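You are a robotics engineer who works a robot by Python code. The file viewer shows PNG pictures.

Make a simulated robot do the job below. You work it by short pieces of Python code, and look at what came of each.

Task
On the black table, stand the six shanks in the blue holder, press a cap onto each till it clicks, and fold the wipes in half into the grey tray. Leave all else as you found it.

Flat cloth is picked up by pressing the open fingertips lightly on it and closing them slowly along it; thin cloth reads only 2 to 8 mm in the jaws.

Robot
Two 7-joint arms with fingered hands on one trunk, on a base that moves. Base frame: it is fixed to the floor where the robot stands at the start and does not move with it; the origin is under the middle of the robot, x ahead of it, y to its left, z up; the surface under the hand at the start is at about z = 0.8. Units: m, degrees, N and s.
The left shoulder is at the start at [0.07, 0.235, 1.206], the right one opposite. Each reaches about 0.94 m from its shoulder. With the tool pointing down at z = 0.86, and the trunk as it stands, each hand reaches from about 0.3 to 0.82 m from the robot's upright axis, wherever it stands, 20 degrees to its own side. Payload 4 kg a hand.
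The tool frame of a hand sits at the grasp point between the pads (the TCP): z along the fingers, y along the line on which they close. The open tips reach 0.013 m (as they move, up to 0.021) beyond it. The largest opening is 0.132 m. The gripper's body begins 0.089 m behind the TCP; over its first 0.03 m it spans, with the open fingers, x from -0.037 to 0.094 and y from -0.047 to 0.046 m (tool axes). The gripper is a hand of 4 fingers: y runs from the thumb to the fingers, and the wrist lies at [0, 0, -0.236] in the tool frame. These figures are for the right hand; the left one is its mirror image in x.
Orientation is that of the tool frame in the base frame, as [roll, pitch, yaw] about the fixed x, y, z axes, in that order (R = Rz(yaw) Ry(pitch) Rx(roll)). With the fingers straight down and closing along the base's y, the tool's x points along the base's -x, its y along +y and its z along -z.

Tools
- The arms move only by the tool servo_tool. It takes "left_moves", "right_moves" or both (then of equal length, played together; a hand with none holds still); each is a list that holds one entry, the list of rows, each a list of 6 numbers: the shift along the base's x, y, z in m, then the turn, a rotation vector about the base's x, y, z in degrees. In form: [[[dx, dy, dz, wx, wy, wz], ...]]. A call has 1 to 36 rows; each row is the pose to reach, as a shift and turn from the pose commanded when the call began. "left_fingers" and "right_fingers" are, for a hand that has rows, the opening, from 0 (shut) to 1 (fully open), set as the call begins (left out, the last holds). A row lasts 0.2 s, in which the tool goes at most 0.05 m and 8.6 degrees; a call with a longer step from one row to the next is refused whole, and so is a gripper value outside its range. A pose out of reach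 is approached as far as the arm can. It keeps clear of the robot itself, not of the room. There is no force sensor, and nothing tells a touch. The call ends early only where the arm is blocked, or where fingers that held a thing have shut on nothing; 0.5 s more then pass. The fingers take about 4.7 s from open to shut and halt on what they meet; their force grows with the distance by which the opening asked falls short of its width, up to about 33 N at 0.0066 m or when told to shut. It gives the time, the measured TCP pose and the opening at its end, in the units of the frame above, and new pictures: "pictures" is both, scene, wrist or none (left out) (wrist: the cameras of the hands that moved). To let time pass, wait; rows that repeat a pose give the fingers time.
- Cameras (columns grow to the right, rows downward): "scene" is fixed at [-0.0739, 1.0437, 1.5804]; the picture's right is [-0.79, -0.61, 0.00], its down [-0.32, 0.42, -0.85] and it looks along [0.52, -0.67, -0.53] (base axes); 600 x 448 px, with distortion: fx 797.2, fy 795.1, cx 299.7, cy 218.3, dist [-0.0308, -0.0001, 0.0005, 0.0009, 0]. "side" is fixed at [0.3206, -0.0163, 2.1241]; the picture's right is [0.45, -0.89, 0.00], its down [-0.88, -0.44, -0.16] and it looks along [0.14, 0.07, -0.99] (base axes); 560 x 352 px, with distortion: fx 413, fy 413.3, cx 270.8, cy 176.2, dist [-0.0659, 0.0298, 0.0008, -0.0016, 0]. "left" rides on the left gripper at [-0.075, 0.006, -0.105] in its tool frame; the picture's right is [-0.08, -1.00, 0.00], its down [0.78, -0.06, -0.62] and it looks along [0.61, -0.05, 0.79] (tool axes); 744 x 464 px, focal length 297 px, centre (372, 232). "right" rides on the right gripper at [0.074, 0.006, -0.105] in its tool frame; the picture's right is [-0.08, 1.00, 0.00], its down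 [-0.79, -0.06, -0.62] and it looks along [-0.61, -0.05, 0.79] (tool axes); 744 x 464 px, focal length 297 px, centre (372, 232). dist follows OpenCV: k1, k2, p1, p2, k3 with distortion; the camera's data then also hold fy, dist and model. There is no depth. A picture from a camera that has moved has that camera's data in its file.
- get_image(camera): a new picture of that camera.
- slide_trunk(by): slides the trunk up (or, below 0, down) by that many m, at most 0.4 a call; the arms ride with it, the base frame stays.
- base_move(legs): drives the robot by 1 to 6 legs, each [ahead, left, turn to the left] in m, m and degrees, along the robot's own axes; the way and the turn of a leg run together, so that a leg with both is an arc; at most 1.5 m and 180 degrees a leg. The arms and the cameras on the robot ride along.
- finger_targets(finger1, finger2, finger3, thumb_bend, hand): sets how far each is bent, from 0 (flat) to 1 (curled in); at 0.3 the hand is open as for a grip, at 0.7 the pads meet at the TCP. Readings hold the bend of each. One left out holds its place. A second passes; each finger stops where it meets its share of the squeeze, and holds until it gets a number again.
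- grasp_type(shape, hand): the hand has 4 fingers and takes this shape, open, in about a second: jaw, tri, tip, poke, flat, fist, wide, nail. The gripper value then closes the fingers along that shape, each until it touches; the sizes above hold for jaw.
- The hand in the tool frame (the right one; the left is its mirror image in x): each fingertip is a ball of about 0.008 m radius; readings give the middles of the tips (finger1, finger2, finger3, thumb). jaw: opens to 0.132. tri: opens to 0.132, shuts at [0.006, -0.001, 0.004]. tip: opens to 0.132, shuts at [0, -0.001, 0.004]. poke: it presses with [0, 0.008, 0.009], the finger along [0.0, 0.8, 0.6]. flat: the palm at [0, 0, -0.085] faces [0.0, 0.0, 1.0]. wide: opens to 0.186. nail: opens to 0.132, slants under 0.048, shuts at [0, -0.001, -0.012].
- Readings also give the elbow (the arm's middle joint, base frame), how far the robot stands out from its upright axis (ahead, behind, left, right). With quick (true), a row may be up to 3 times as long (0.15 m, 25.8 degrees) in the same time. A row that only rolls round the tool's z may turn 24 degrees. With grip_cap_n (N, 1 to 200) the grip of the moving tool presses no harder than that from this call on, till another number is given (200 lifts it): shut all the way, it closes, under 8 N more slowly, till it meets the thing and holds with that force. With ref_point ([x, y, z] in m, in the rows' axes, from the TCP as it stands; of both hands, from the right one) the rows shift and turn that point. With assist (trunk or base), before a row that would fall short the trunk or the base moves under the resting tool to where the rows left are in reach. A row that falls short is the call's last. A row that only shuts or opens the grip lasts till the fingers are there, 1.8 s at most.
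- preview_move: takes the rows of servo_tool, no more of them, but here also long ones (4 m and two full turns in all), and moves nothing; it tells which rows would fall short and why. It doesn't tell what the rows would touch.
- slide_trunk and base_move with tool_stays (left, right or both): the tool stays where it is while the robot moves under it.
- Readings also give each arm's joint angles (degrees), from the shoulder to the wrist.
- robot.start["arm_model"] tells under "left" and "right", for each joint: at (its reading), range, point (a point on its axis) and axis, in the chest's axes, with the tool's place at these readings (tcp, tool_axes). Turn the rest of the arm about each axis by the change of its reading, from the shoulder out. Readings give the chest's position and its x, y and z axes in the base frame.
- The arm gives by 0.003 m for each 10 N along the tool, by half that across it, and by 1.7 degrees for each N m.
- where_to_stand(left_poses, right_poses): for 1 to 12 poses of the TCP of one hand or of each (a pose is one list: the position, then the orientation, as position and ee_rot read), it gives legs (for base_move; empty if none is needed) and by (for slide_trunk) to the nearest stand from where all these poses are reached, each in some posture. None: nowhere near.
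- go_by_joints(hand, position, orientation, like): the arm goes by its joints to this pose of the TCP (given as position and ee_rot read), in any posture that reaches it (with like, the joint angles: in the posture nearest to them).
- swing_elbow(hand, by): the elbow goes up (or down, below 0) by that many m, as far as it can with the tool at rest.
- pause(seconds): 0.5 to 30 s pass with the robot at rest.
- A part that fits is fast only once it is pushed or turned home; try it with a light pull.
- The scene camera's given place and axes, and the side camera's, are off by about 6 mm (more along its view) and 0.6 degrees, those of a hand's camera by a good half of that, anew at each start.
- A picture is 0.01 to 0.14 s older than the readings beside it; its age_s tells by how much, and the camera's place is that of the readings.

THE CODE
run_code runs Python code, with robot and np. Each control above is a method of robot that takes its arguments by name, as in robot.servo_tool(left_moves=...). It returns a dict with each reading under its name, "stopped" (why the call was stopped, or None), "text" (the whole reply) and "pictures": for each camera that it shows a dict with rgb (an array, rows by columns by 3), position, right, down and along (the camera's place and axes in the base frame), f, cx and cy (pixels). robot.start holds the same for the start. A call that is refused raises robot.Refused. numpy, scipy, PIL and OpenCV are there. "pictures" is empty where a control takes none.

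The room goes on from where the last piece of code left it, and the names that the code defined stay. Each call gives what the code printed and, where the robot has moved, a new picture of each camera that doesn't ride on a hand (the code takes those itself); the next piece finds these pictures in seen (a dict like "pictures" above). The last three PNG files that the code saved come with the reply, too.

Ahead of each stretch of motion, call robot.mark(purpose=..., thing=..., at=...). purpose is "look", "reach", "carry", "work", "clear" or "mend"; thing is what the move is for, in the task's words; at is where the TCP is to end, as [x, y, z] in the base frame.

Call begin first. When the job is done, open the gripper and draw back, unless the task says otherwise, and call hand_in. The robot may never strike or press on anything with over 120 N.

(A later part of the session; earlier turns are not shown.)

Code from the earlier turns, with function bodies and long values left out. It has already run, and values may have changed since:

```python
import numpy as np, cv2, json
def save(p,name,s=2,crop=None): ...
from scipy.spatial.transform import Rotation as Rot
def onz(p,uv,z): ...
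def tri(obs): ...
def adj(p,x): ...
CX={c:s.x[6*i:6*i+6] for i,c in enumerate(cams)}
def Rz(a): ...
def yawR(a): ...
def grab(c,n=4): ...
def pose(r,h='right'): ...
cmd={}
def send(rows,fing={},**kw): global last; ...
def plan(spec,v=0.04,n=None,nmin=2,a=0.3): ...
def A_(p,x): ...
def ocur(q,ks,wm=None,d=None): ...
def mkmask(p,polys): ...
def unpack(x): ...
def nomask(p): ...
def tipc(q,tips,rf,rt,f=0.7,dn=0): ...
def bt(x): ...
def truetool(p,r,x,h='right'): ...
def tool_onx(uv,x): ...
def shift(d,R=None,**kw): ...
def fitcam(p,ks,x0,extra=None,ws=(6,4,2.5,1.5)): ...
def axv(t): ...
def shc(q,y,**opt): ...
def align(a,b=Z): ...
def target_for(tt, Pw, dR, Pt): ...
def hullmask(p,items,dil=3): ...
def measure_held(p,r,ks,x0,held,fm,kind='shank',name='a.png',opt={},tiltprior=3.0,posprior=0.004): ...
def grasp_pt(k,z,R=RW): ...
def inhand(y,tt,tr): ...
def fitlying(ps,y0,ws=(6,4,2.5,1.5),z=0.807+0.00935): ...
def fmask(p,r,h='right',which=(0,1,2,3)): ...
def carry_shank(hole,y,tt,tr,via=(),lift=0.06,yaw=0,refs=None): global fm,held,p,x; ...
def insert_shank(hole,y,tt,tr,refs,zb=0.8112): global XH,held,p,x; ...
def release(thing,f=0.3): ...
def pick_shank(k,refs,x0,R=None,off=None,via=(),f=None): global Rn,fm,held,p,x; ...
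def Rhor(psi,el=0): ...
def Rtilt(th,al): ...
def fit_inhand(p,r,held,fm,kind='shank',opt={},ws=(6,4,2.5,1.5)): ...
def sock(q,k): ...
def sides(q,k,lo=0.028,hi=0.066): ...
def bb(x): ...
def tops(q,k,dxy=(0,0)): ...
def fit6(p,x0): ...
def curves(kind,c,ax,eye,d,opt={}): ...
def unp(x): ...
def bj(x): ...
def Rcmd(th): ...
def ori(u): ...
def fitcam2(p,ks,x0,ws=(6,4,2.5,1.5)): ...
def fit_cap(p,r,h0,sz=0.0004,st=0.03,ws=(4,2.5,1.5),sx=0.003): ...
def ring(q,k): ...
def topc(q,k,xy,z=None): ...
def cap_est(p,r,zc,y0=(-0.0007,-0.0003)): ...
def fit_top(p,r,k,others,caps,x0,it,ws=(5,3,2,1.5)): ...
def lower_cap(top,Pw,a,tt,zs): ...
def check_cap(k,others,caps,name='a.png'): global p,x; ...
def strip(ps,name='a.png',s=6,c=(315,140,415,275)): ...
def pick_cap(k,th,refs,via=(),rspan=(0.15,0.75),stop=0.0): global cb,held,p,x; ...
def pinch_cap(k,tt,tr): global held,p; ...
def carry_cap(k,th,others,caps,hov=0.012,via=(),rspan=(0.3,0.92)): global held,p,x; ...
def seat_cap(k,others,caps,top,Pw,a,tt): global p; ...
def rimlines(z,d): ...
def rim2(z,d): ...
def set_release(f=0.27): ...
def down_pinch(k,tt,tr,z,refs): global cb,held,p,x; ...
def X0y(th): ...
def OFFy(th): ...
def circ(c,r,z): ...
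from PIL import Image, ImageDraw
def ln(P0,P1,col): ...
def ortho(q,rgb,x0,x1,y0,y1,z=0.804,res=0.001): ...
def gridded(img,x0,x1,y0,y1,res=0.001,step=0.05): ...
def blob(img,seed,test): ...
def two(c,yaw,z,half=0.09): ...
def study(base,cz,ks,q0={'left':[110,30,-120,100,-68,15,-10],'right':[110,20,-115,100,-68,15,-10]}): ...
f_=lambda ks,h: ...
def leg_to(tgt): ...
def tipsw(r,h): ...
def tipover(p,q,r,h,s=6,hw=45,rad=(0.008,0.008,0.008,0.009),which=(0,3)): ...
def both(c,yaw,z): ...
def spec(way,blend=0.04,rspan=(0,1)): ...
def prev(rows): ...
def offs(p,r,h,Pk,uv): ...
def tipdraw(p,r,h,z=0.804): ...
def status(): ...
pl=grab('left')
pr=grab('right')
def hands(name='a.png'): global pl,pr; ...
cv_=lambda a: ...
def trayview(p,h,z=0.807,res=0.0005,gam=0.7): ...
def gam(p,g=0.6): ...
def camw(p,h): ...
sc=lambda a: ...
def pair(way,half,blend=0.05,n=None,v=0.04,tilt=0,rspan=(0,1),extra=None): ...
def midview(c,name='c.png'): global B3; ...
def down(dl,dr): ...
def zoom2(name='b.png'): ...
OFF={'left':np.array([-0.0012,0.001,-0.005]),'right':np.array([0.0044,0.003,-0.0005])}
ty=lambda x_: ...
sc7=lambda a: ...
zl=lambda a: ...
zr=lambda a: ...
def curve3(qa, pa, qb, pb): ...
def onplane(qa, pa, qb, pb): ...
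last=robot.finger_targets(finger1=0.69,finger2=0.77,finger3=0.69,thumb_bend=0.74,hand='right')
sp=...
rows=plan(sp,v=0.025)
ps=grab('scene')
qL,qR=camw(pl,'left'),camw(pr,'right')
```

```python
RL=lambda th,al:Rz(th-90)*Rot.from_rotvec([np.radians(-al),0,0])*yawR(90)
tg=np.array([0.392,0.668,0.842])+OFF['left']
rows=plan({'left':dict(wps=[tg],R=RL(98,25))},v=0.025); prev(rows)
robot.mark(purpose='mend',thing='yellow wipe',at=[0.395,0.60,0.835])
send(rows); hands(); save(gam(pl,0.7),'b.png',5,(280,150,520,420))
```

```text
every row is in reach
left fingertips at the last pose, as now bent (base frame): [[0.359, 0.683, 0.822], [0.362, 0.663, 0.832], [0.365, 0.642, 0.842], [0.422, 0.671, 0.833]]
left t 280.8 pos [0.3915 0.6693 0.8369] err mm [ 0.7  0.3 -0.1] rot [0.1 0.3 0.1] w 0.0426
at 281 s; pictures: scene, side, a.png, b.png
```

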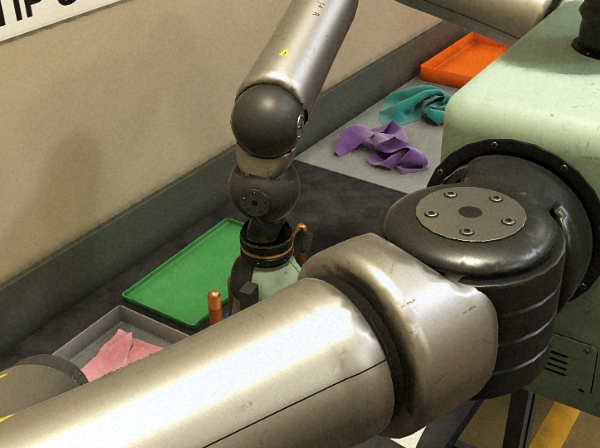

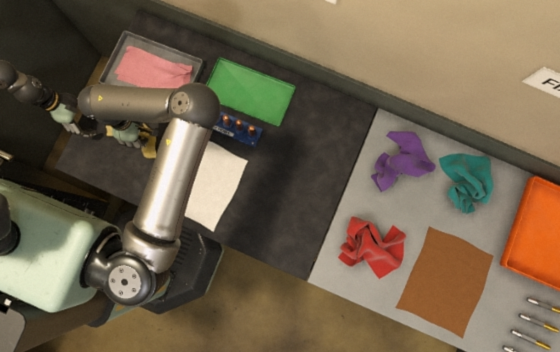

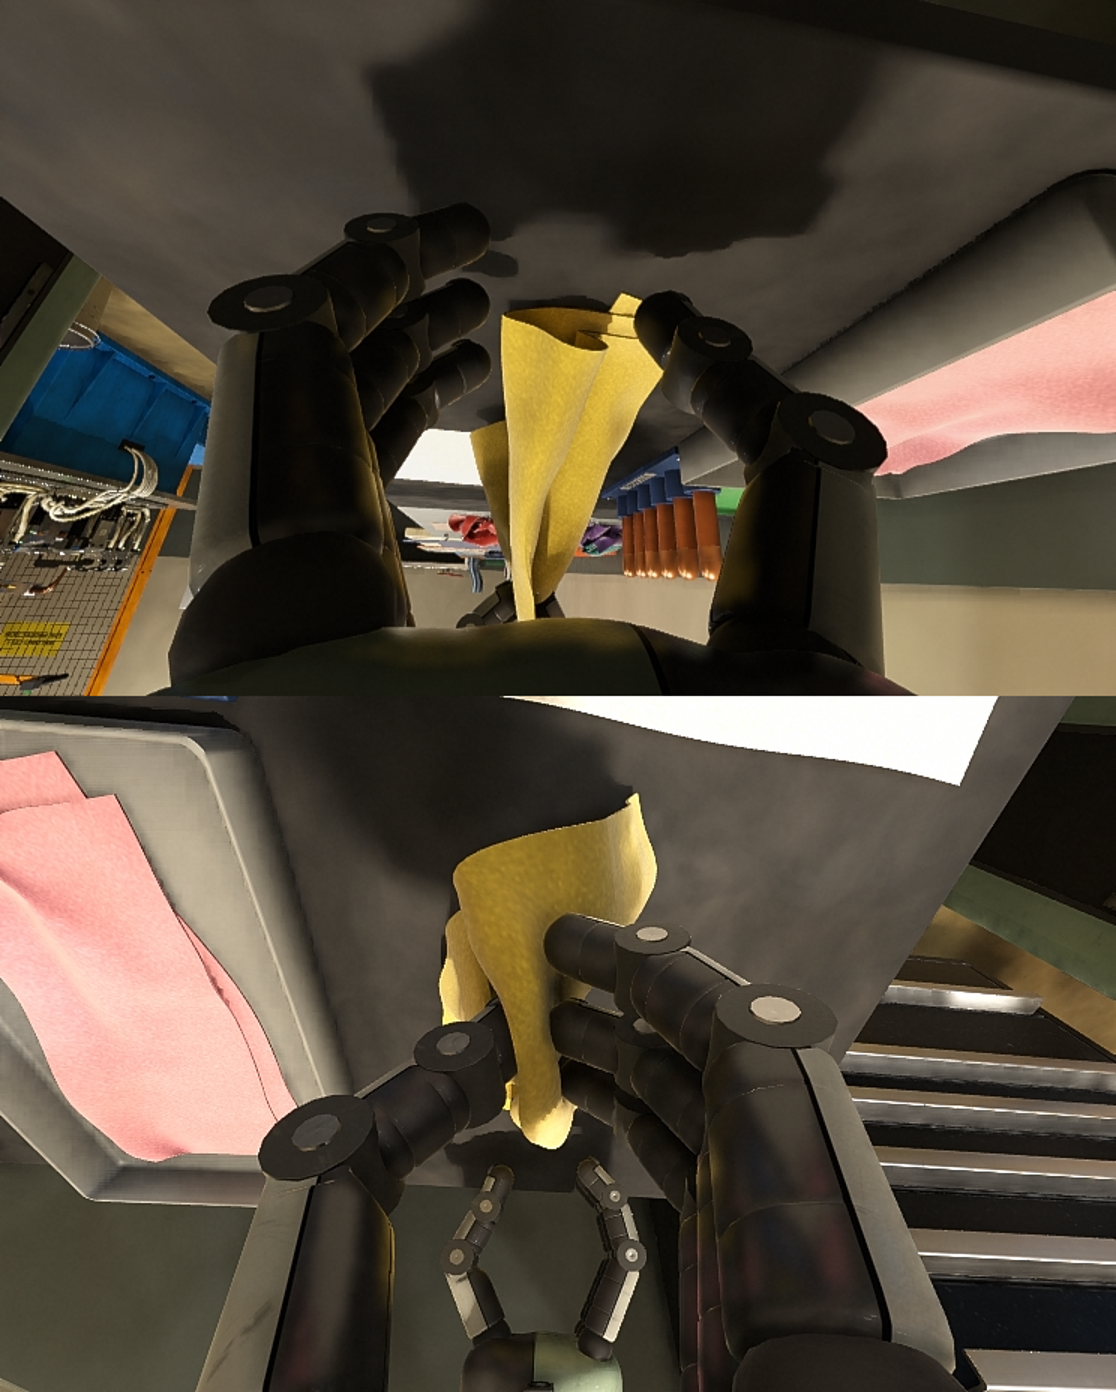

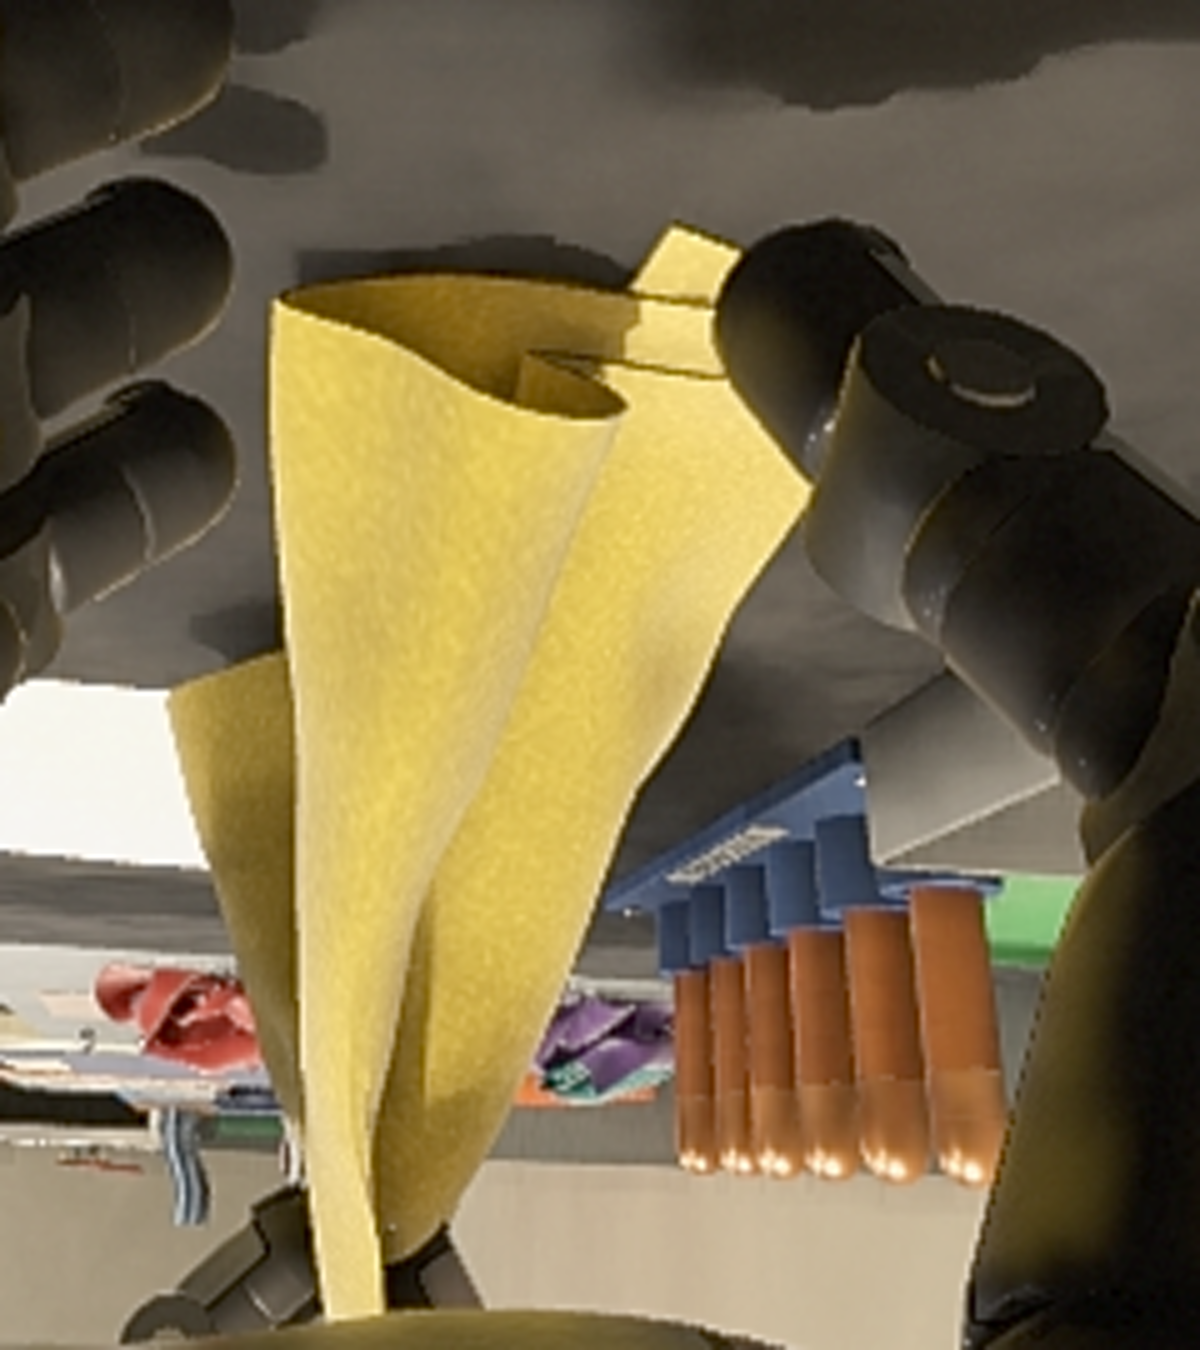

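```python
qL1=qL; qL2=camw(pl,'left')
z1=lambda a:(np.array(a,float)+0.5)/5-0.5+[300,150]; z2=lambda a:(np.array(a,float)+0.5)/5-0.5+[280,150]
for nm,a_,b_ in (('front',(300,138),(275,303)),('band mid',(450,167),(440,365)),('fold2',(594,222),(628,408)),('A',(626,75),(675,222))):
    print(nm,tri([(qL1,z1(a_)),(qL2,z2(b_))]))
print('front edge'); curve3(qL1,[z1(a) for a in ((290,300),(287,450),(286,600),(283,800),(277,1100))],qL2,[z2(a) for a in ((272,310),(272,450),(285,620),(295,800),(298,1100),(322,1310))])
print('far side'); curve3(qL1,[z1(a) for a in ((565,310),(520,460),(470,620),(420,730),(385,900))],qL2,[z2(a) for a in ((622,415),(570,540),(520,680),(470,800),(425,900),(385,1080),(370,1160))])
Pp=pose(last,'right')[0]-OFF['right']; print(Pp)
```

```text
front (array([0.3772, 0.6231, 0.814 ]), [0.0001, 0.0001])
band mid (array([0.3973, 0.6284, 0.8225]), [0.0004, 0.0004])
fold2 (array([0.4204, 0.6256, 0.8232]), [0.0004, 0.0004])
A (array([0.4217, 0.6409, 0.806 ]), [0.0003, 0.0003])
front edge
   [0.3803 0.6055 0.8291] [0.0, 0.0] 25
   [0.3845 0.5863 0.8391] [0.0001, 0.0001] 44
   [0.3886 0.5712 0.8543] [0.0, 0.0] 65
   [0.393  0.5541 0.8761] [0.0, 0.0] 92
   [0.3997 0.526  0.9043] [0.0, 0.0] 125
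far side
   [0.4175 0.6168 0.8339] [0.0, 0.0] 20
   [0.4158 0.5986 0.8462] [0.0, 0.0] 48
   [0.4145 0.577  0.8574] [0.0, 0.0] 73
   [0.4073 0.5745 0.877 ] [0.0001, 0.0001] 103
   [0.416  0.5253 0.8698] [0.0003, 0.0003] 103
[0.4159 0.4753 0.925 ]
at 281 s; pictures: none, as the robot has not moved
```

```python
Rg=RL(99,33); Rg=Rg*Rot.from_rotvec([np.radians(4),0,0])
Tt=Rg.apply(np.array([[0,0.034,0.005],[0,-0.034,0.004]])); print(Tt)
if Tt[1,2]<Tt[0,2]: Rg=RL(99,33)*Rot.from_rotvec([np.radians(-4),0,0])
zt=Rg.apply([0,0,1]); tg=np.array([0.3985,0.593,0.8415])+OFF['left']
rows=plan({'left':dict(wps=[tg-0.035*zt,tg],R=Rg,blend=0.02,rspan=(0,0.6))},v=0.022); prev(rows)
send(rows,{'left':0.37}); hands(); save(gam(pl,0.7),'b.png',4,(240,110,520,420))
```

```text
[[-0.0325 -0.0092 -0.0062]
 [ 0.0339  0.0045 -0.0014]]
every row is in reach
left fingertips at the last pose, as now bent (base frame): [[0.366, 0.604, 0.818], [0.369, 0.585, 0.83], [0.372, 0.566, 0.843], [0.429, 0.598, 0.835]]
left t 282.5 pos [0.3974 0.594  0.8362] err mm [ 0.1  0.  -0.3] rot [-0.1  0.1  0.1] w 0.0479
at 282 s; pictures: scene, side, a.png, b.png
```

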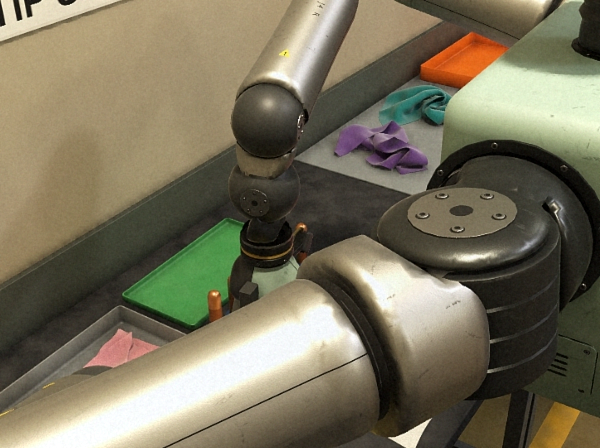

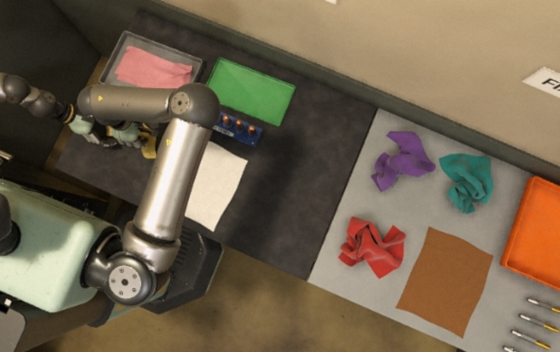

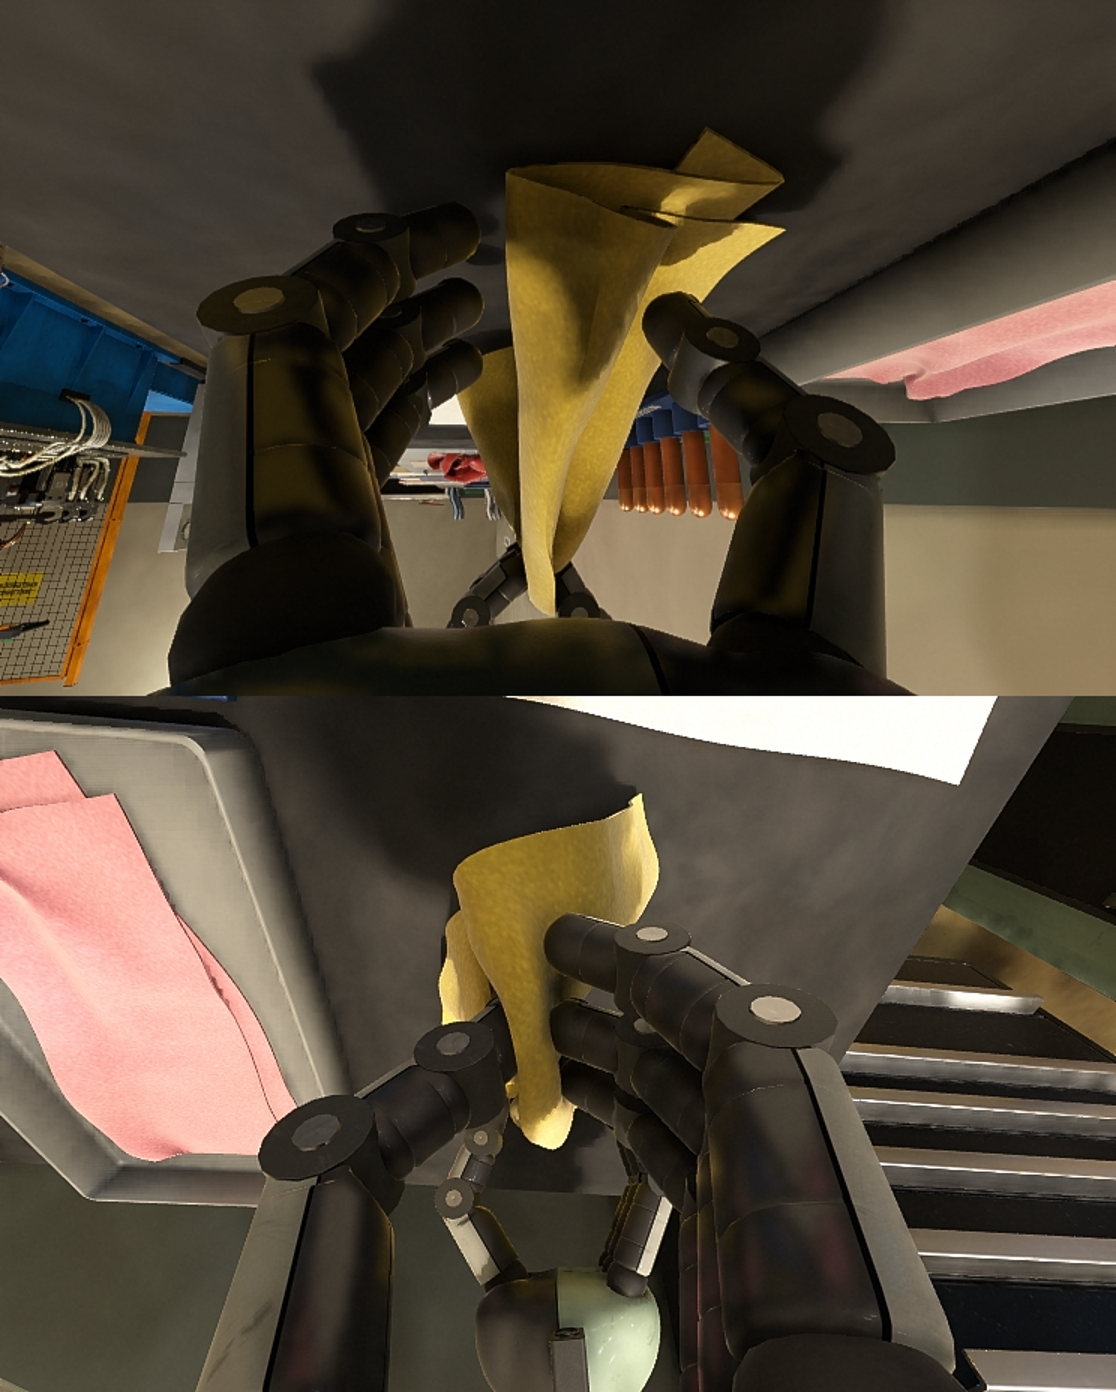

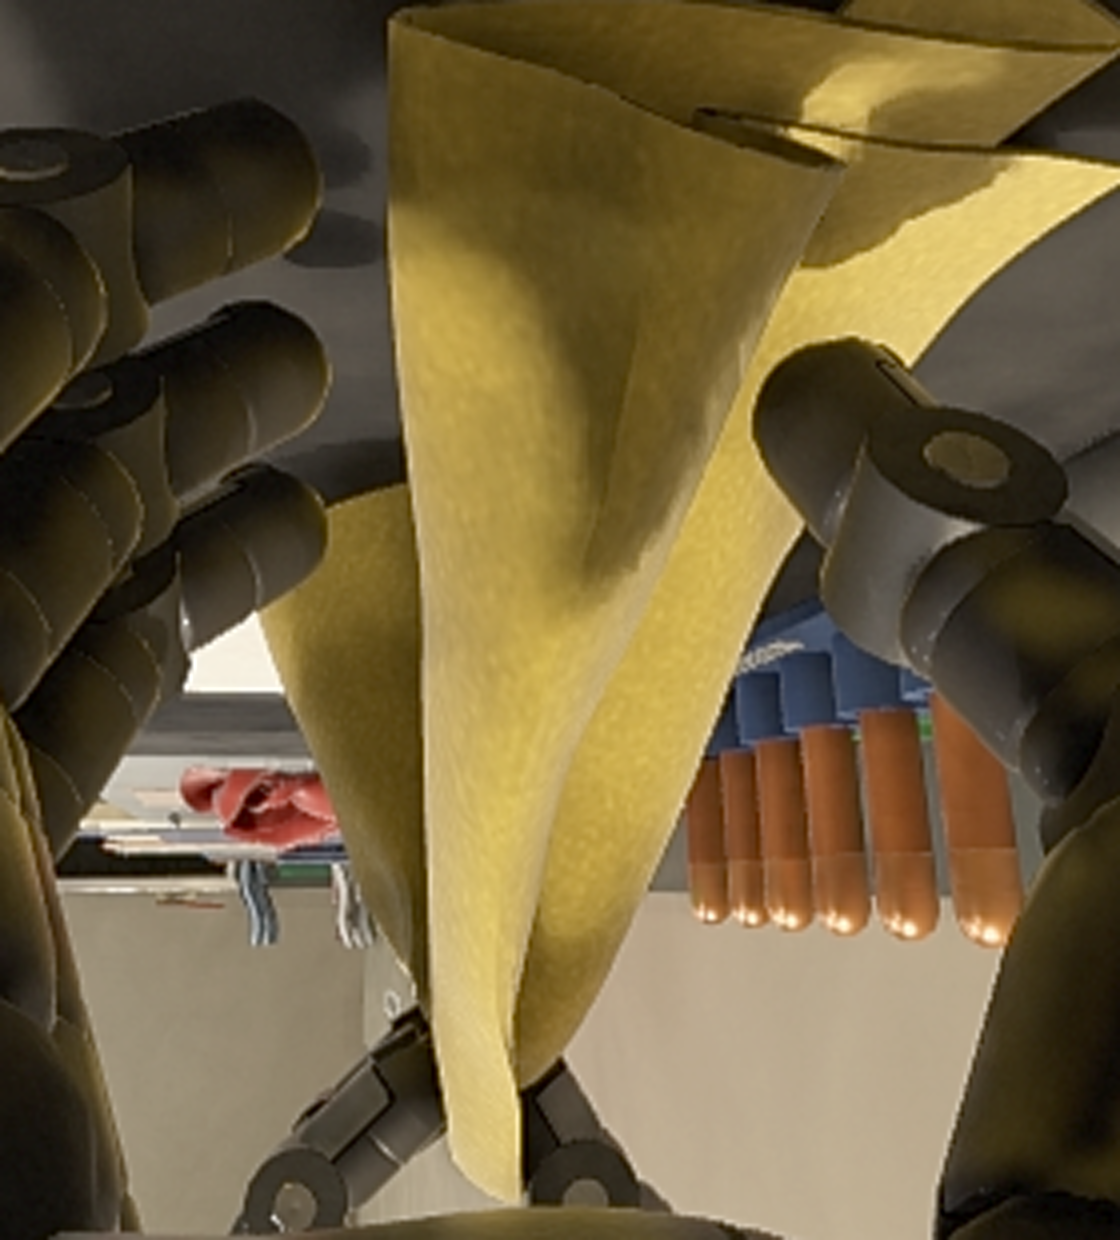

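```python
last=robot.finger_targets(finger1=0.69,finger2=0.77,finger3=0.69,thumb_bend=0.74,hand='left'); status(); print(last['clock'])
hands(); save(gam(pl,0.7),'b.png',4,(240,70,540,420))
```

```text
left [[-0.0226, 0.0102, 0.0059], [0.0003, 0.0084, 0.0018], [0.0229, 0.0112, 0.0056], [-0.0007, -0.0084, 0.0031]] [0.68, 0.71, 0.68, 0.69]
right [[0.0231, 0.0095, 0.0057], [-0.0004, 0.0082, 0.002], [-0.0234, 0.0103, 0.0054], [-0.0006, -0.0086, 0.0028]] [0.69, 0.71, 0.69, 0.69]
283.5
at 284 s; pictures: scene, side, a.png, b.png
```

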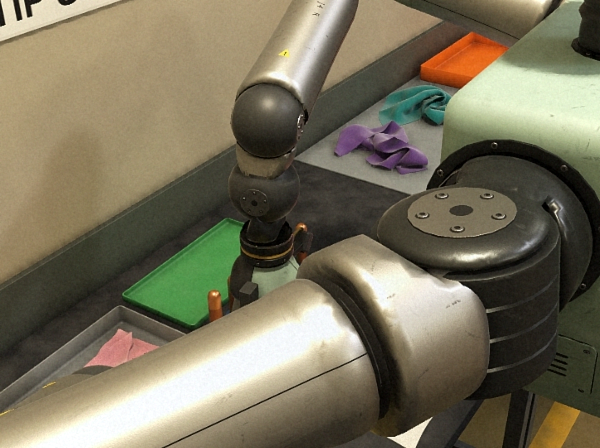

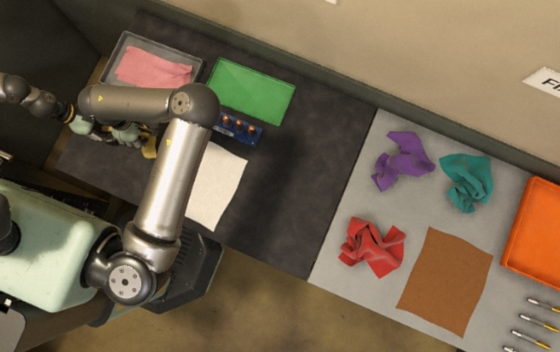

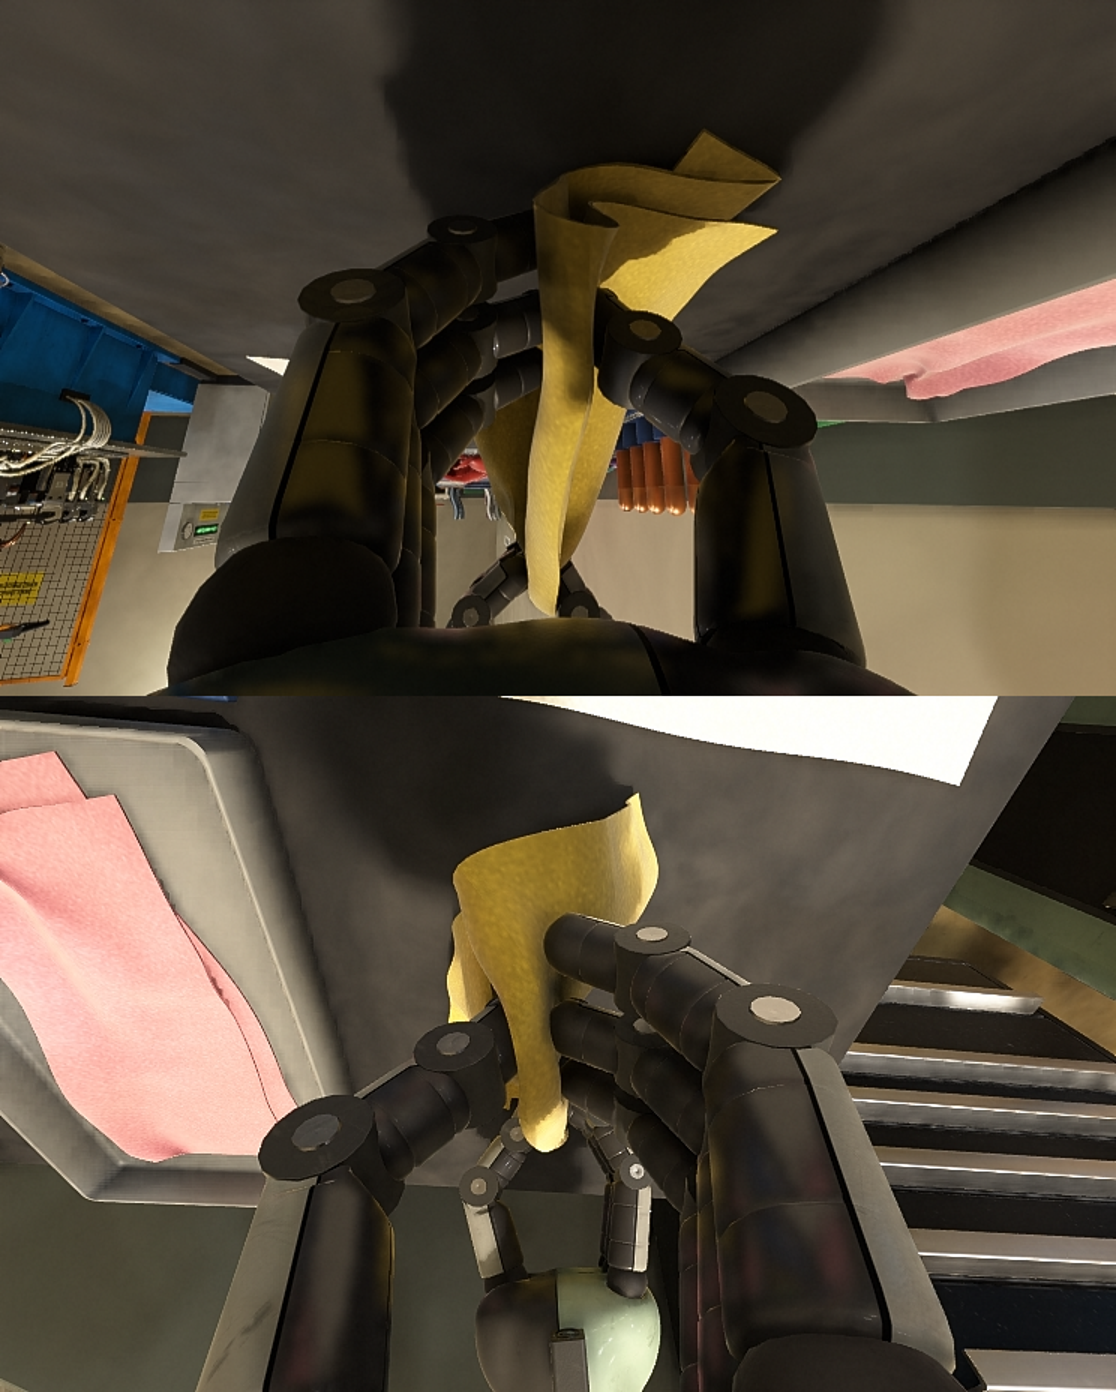

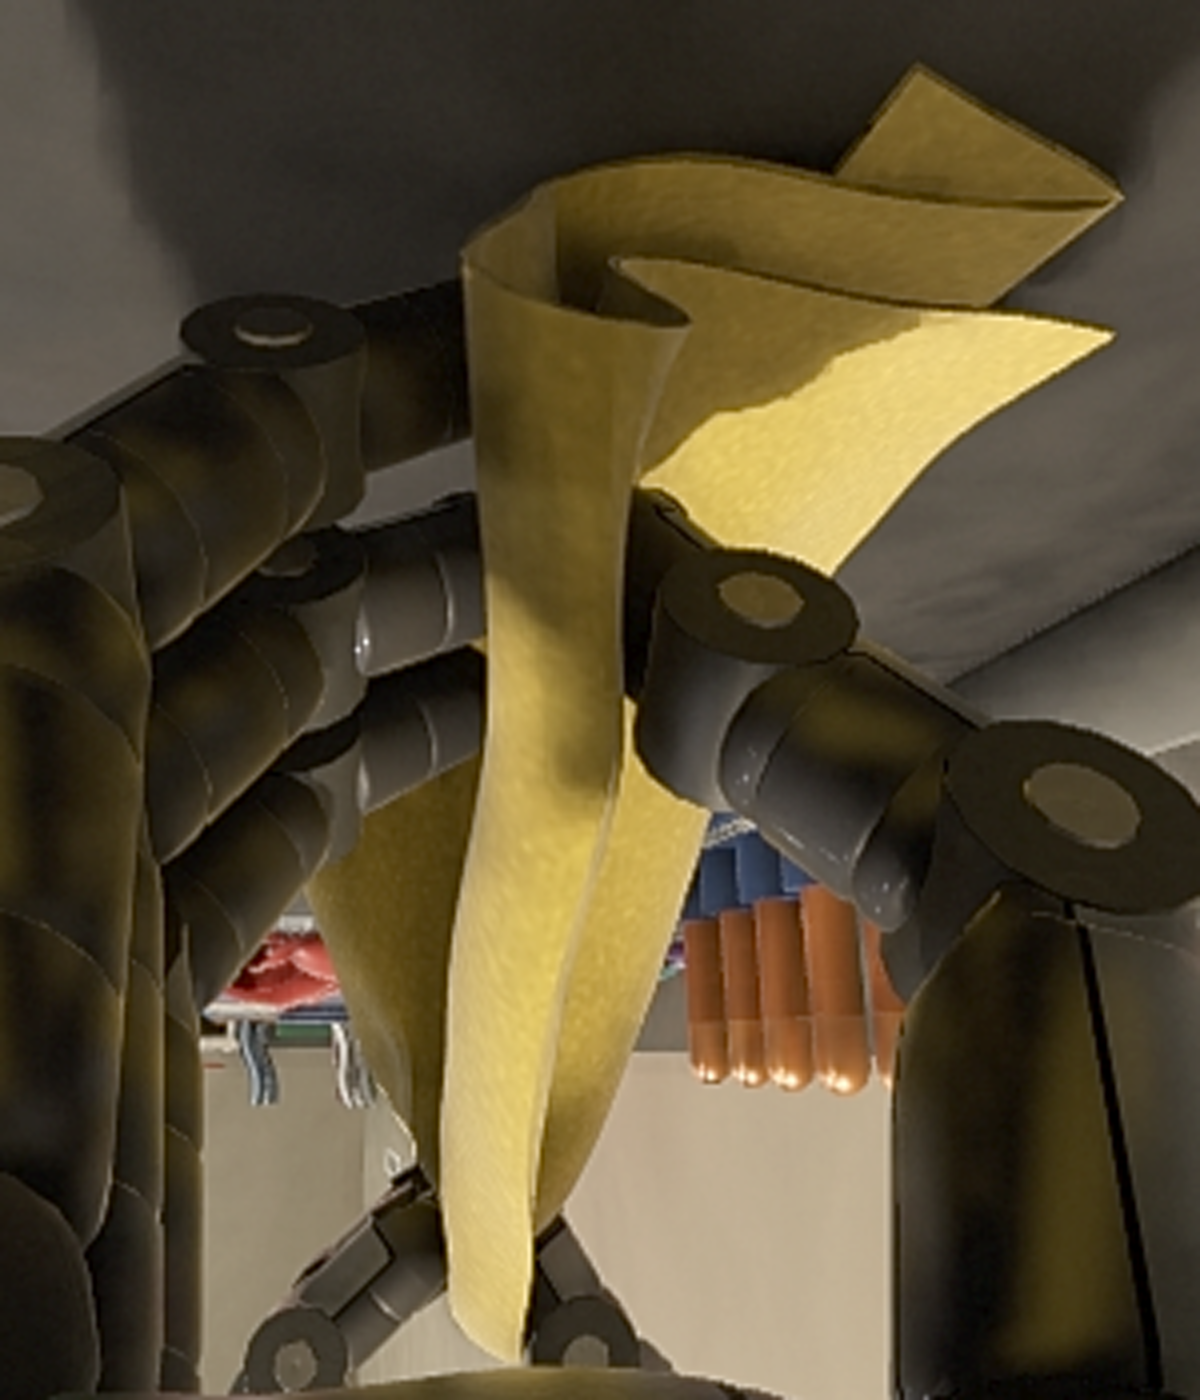

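```python
HP=0.0745; yw=4.5; c=np.array([0.425,0.555,0.962]); e=Rz(yw).apply([0,1,0])
L1=c+e*HP+OFF['left']; R1=c-e*HP+OFF['right']
L0=cmd['left'][0]; R0=cmd['right'][0]
sp={'left':dict(wps=[(L0+L1)/2+[0,0.012,0],L1],R=yawR(94.5),blend=0.06),'right':dict(wps=[R1],R=yawR(94.5))}
rows=plan(sp,v=0.025); print([round(np.linalg.norm(L0+a_[:3]-OFF['left']-R0-b_[:3]+OFF['right']),3) for a_,b_ in zip(rows['left'],rows['right'])]); prev(rows)
robot.mark(purpose='mend',thing='yellow wipe',at=[float(v) for v in R1])
send(rows); status(); hands(); ps=grab('scene')
```

```text
[np.float64(0.145), np.float64(0.146), np.float64(0.146), np.float64(0.147), np.float64(0.148), np.float64(0.149), np.float64(0.149)]
every row is in reach
left fingertips at the last pose, as now bent (base frame): [[0.406, 0.652, 0.951], [0.41, 0.629, 0.955], [0.41, 0.606, 0.951], [0.427, 0.631, 0.954]]
right fingertips at the last pose, as now bent (base frame): [[0.427, 0.46, 0.955], [0.428, 0.483, 0.959], [0.424, 0.506, 0.956], [0.445, 0.484, 0.958]]
left t 289.7 pos [0.4185 0.6301 0.9569] err mm [ 0.5 -0.2 -0.1] rot [0.1 0.1 0.1] w 0.0151
right t 289.7 pos [0.4361 0.4843 0.9613] err mm [ 0.9  0.6 -0.2] rot [-0.1 -0.  -0.1] w 0.0151
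left [[-0.0226, 0.0102, 0.0059], [0.0003, 0.0084, 0.0018], [0.0233, 0.0101, 0.0062], [-0.0007, -0.0084, 0.0031]] [0.69, 0.71, 0.69, 0.69]
right [[0.0231, 0.0095, 0.0057], [-0.0004, 0.0082, 0.002], [-0.0234, 0.0103, 0.0054], [0.0005, -0.0095, 0.0032]] [0.69, 0.71, 0.69, 0.69]
at 291 s; pictures: scene, side, a.png
```

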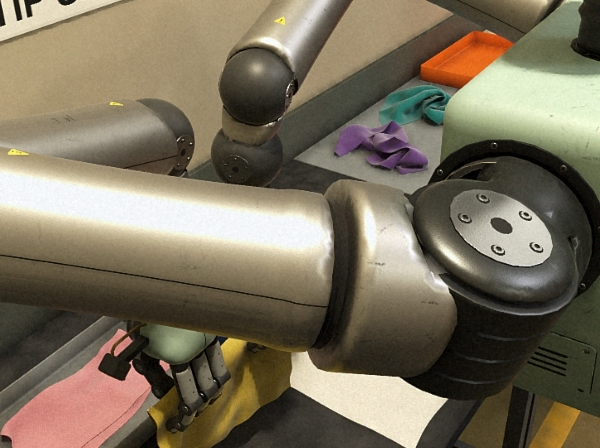

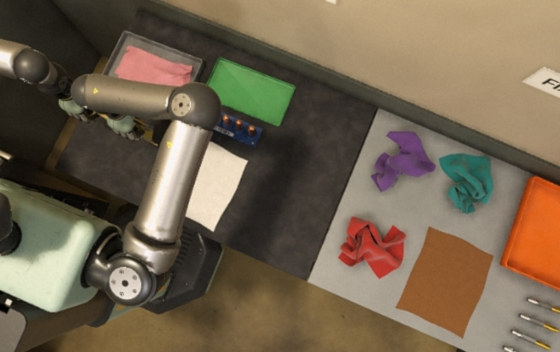

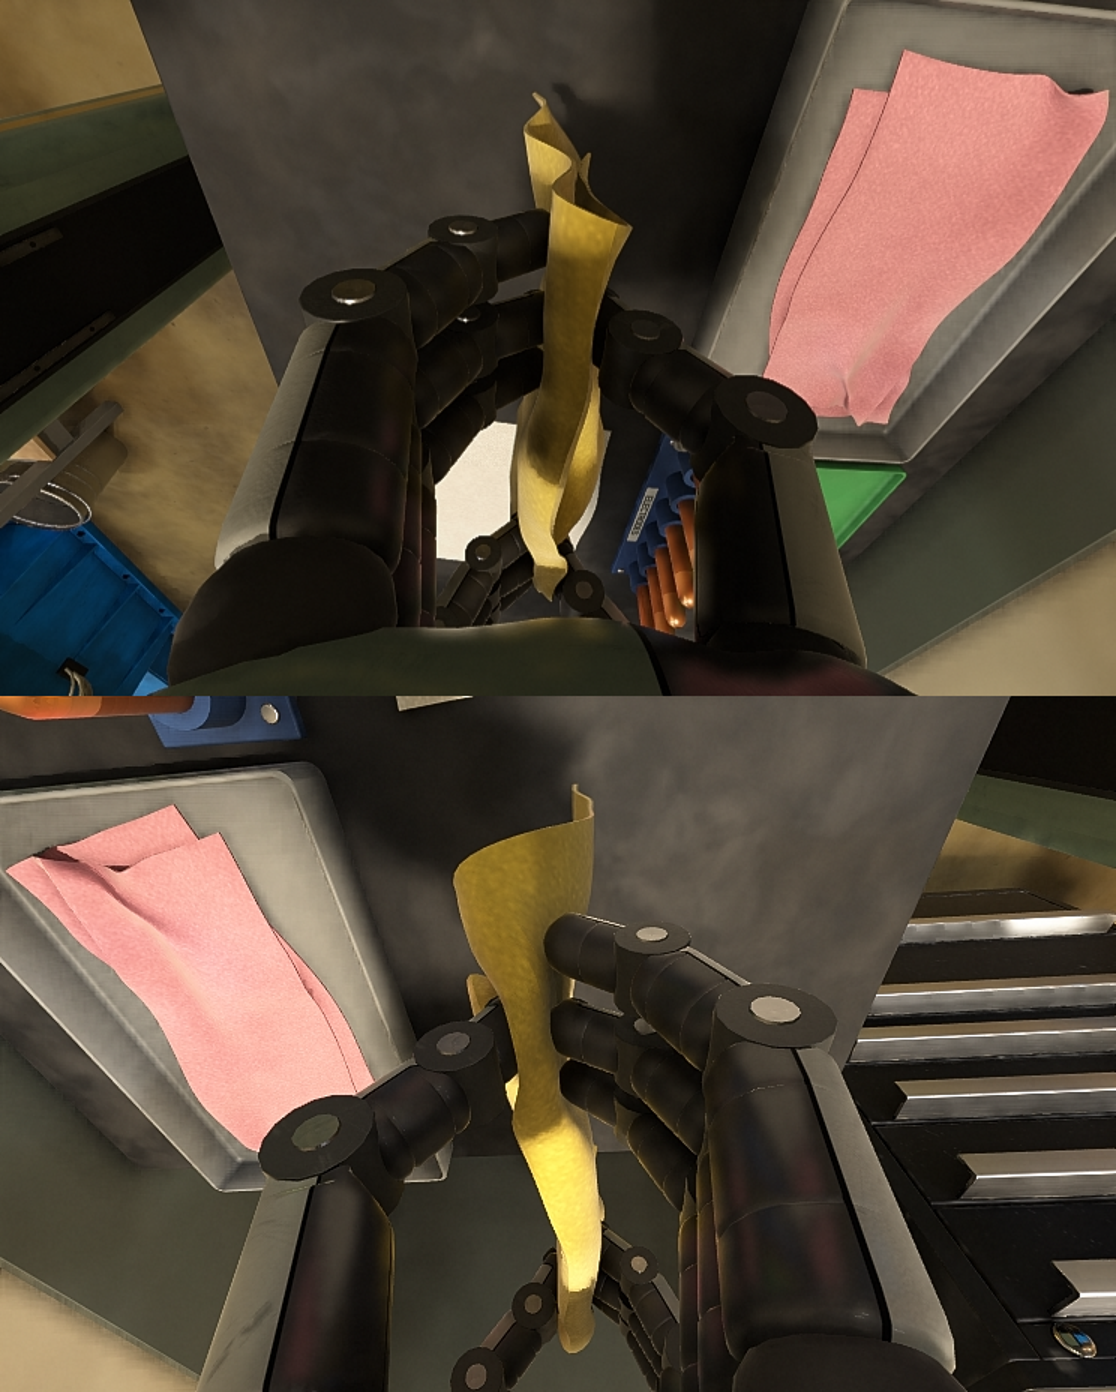

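```python
save(gam(ps,0.8),'a.png',7,(130,320,310,448))
save(gam(pl,0.7),'b.png',6,(310,45,450,420)); save(gam(pr,0.8),'c.png',5,(280,45,430,450))
qL,qR=camw(pl,'left'),camw(pr,'right')
for nm,q,u in (('A',qL,(536,93)),('B',qL,(589,153)),('C',qR,(574,88))):
    print(nm,[onz(q,cv_(u),z).round(3) for z in (0.83,0.85,0.87,0.89)])
```

```text
A [array([0.402, 0.668, 0.83 ]), array([0.402, 0.671, 0.85 ]), array([0.403, 0.674, 0.87 ]), array([0.403, 0.677, 0.89 ])]
B [array([0.432, 0.646, 0.83 ]), array([0.43, 0.65, 0.85]), array([0.428, 0.655, 0.87 ]), array([0.426, 0.66 , 0.89 ])]
C [array([0.422, 0.439, 0.83 ]), array([0.422, 0.436, 0.85 ]), array([0.423, 0.433, 0.87 ]), array([0.423, 0.431, 0.89 ])]
at 291 s; pictures: a.png
```

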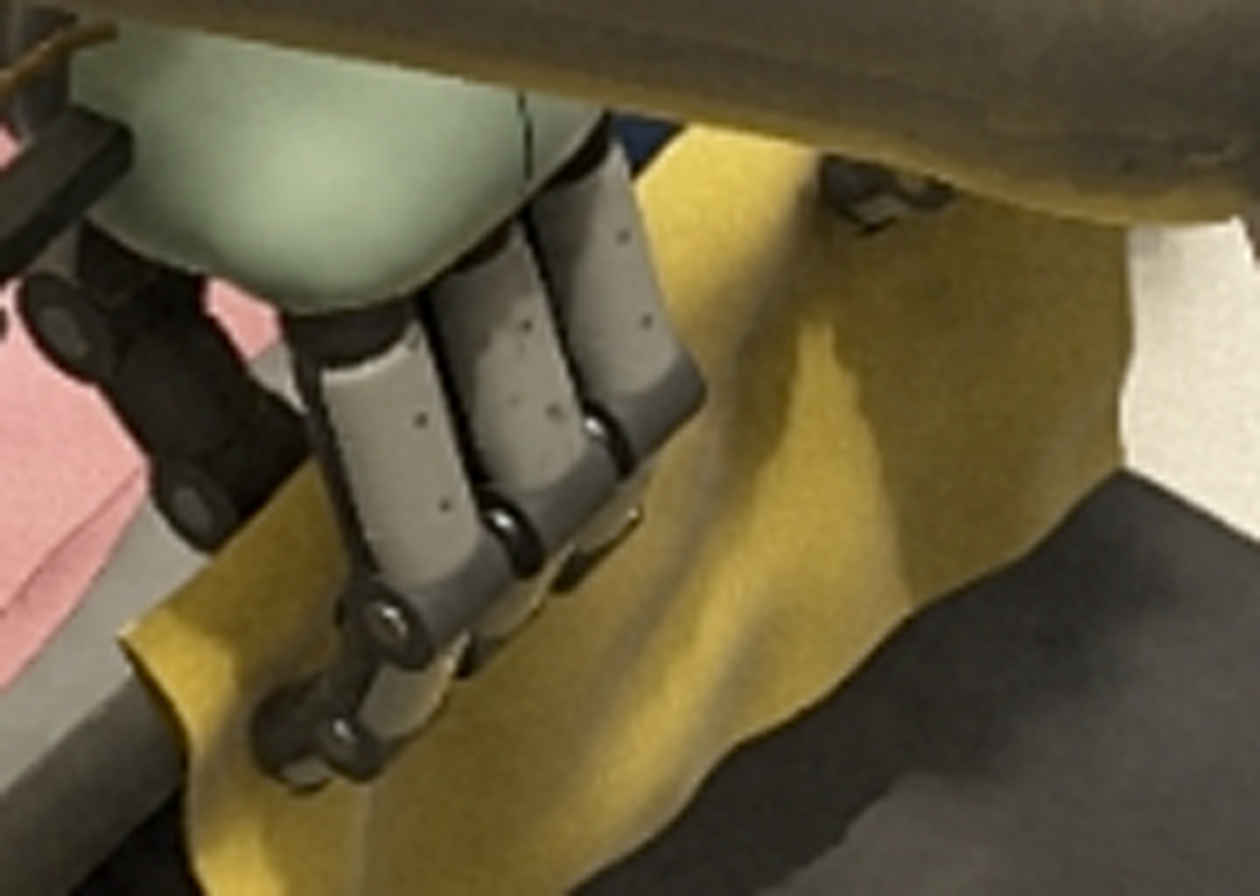

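```python
qS=adj(ps,CX['scene'])
print('C',tri([(qS,(np.array([1122,467])+0.5)/7-0.5+[130,320]),(qR,cv_((574,88)))]))
z=lambda p,c,s:np.array(Image.fromarray(gam(p,0.7)['rgb']).crop(c).resize(((c[2]-c[0])*s,(c[3]-c[1])*s),Image.BICUBIC))
Image.fromarray(np.hstack([z(pl,(320,50,440,200),6),z(pl,(320,260,440,410),6)])).save('a.png')
Image.fromarray(np.hstack([z(pr,(290,50,420,250),5),z(pr,(300,245,430,445),5)])).save('b.png')
pd=grab('side'); save(pd,'c.png',10,(60,70,170,160))
```

```text
C (array([0.4221, 0.4373, 0.8408]), [0.0002, 0.0002])
at 295 s; pictures: a.png, b.png, c.png
```

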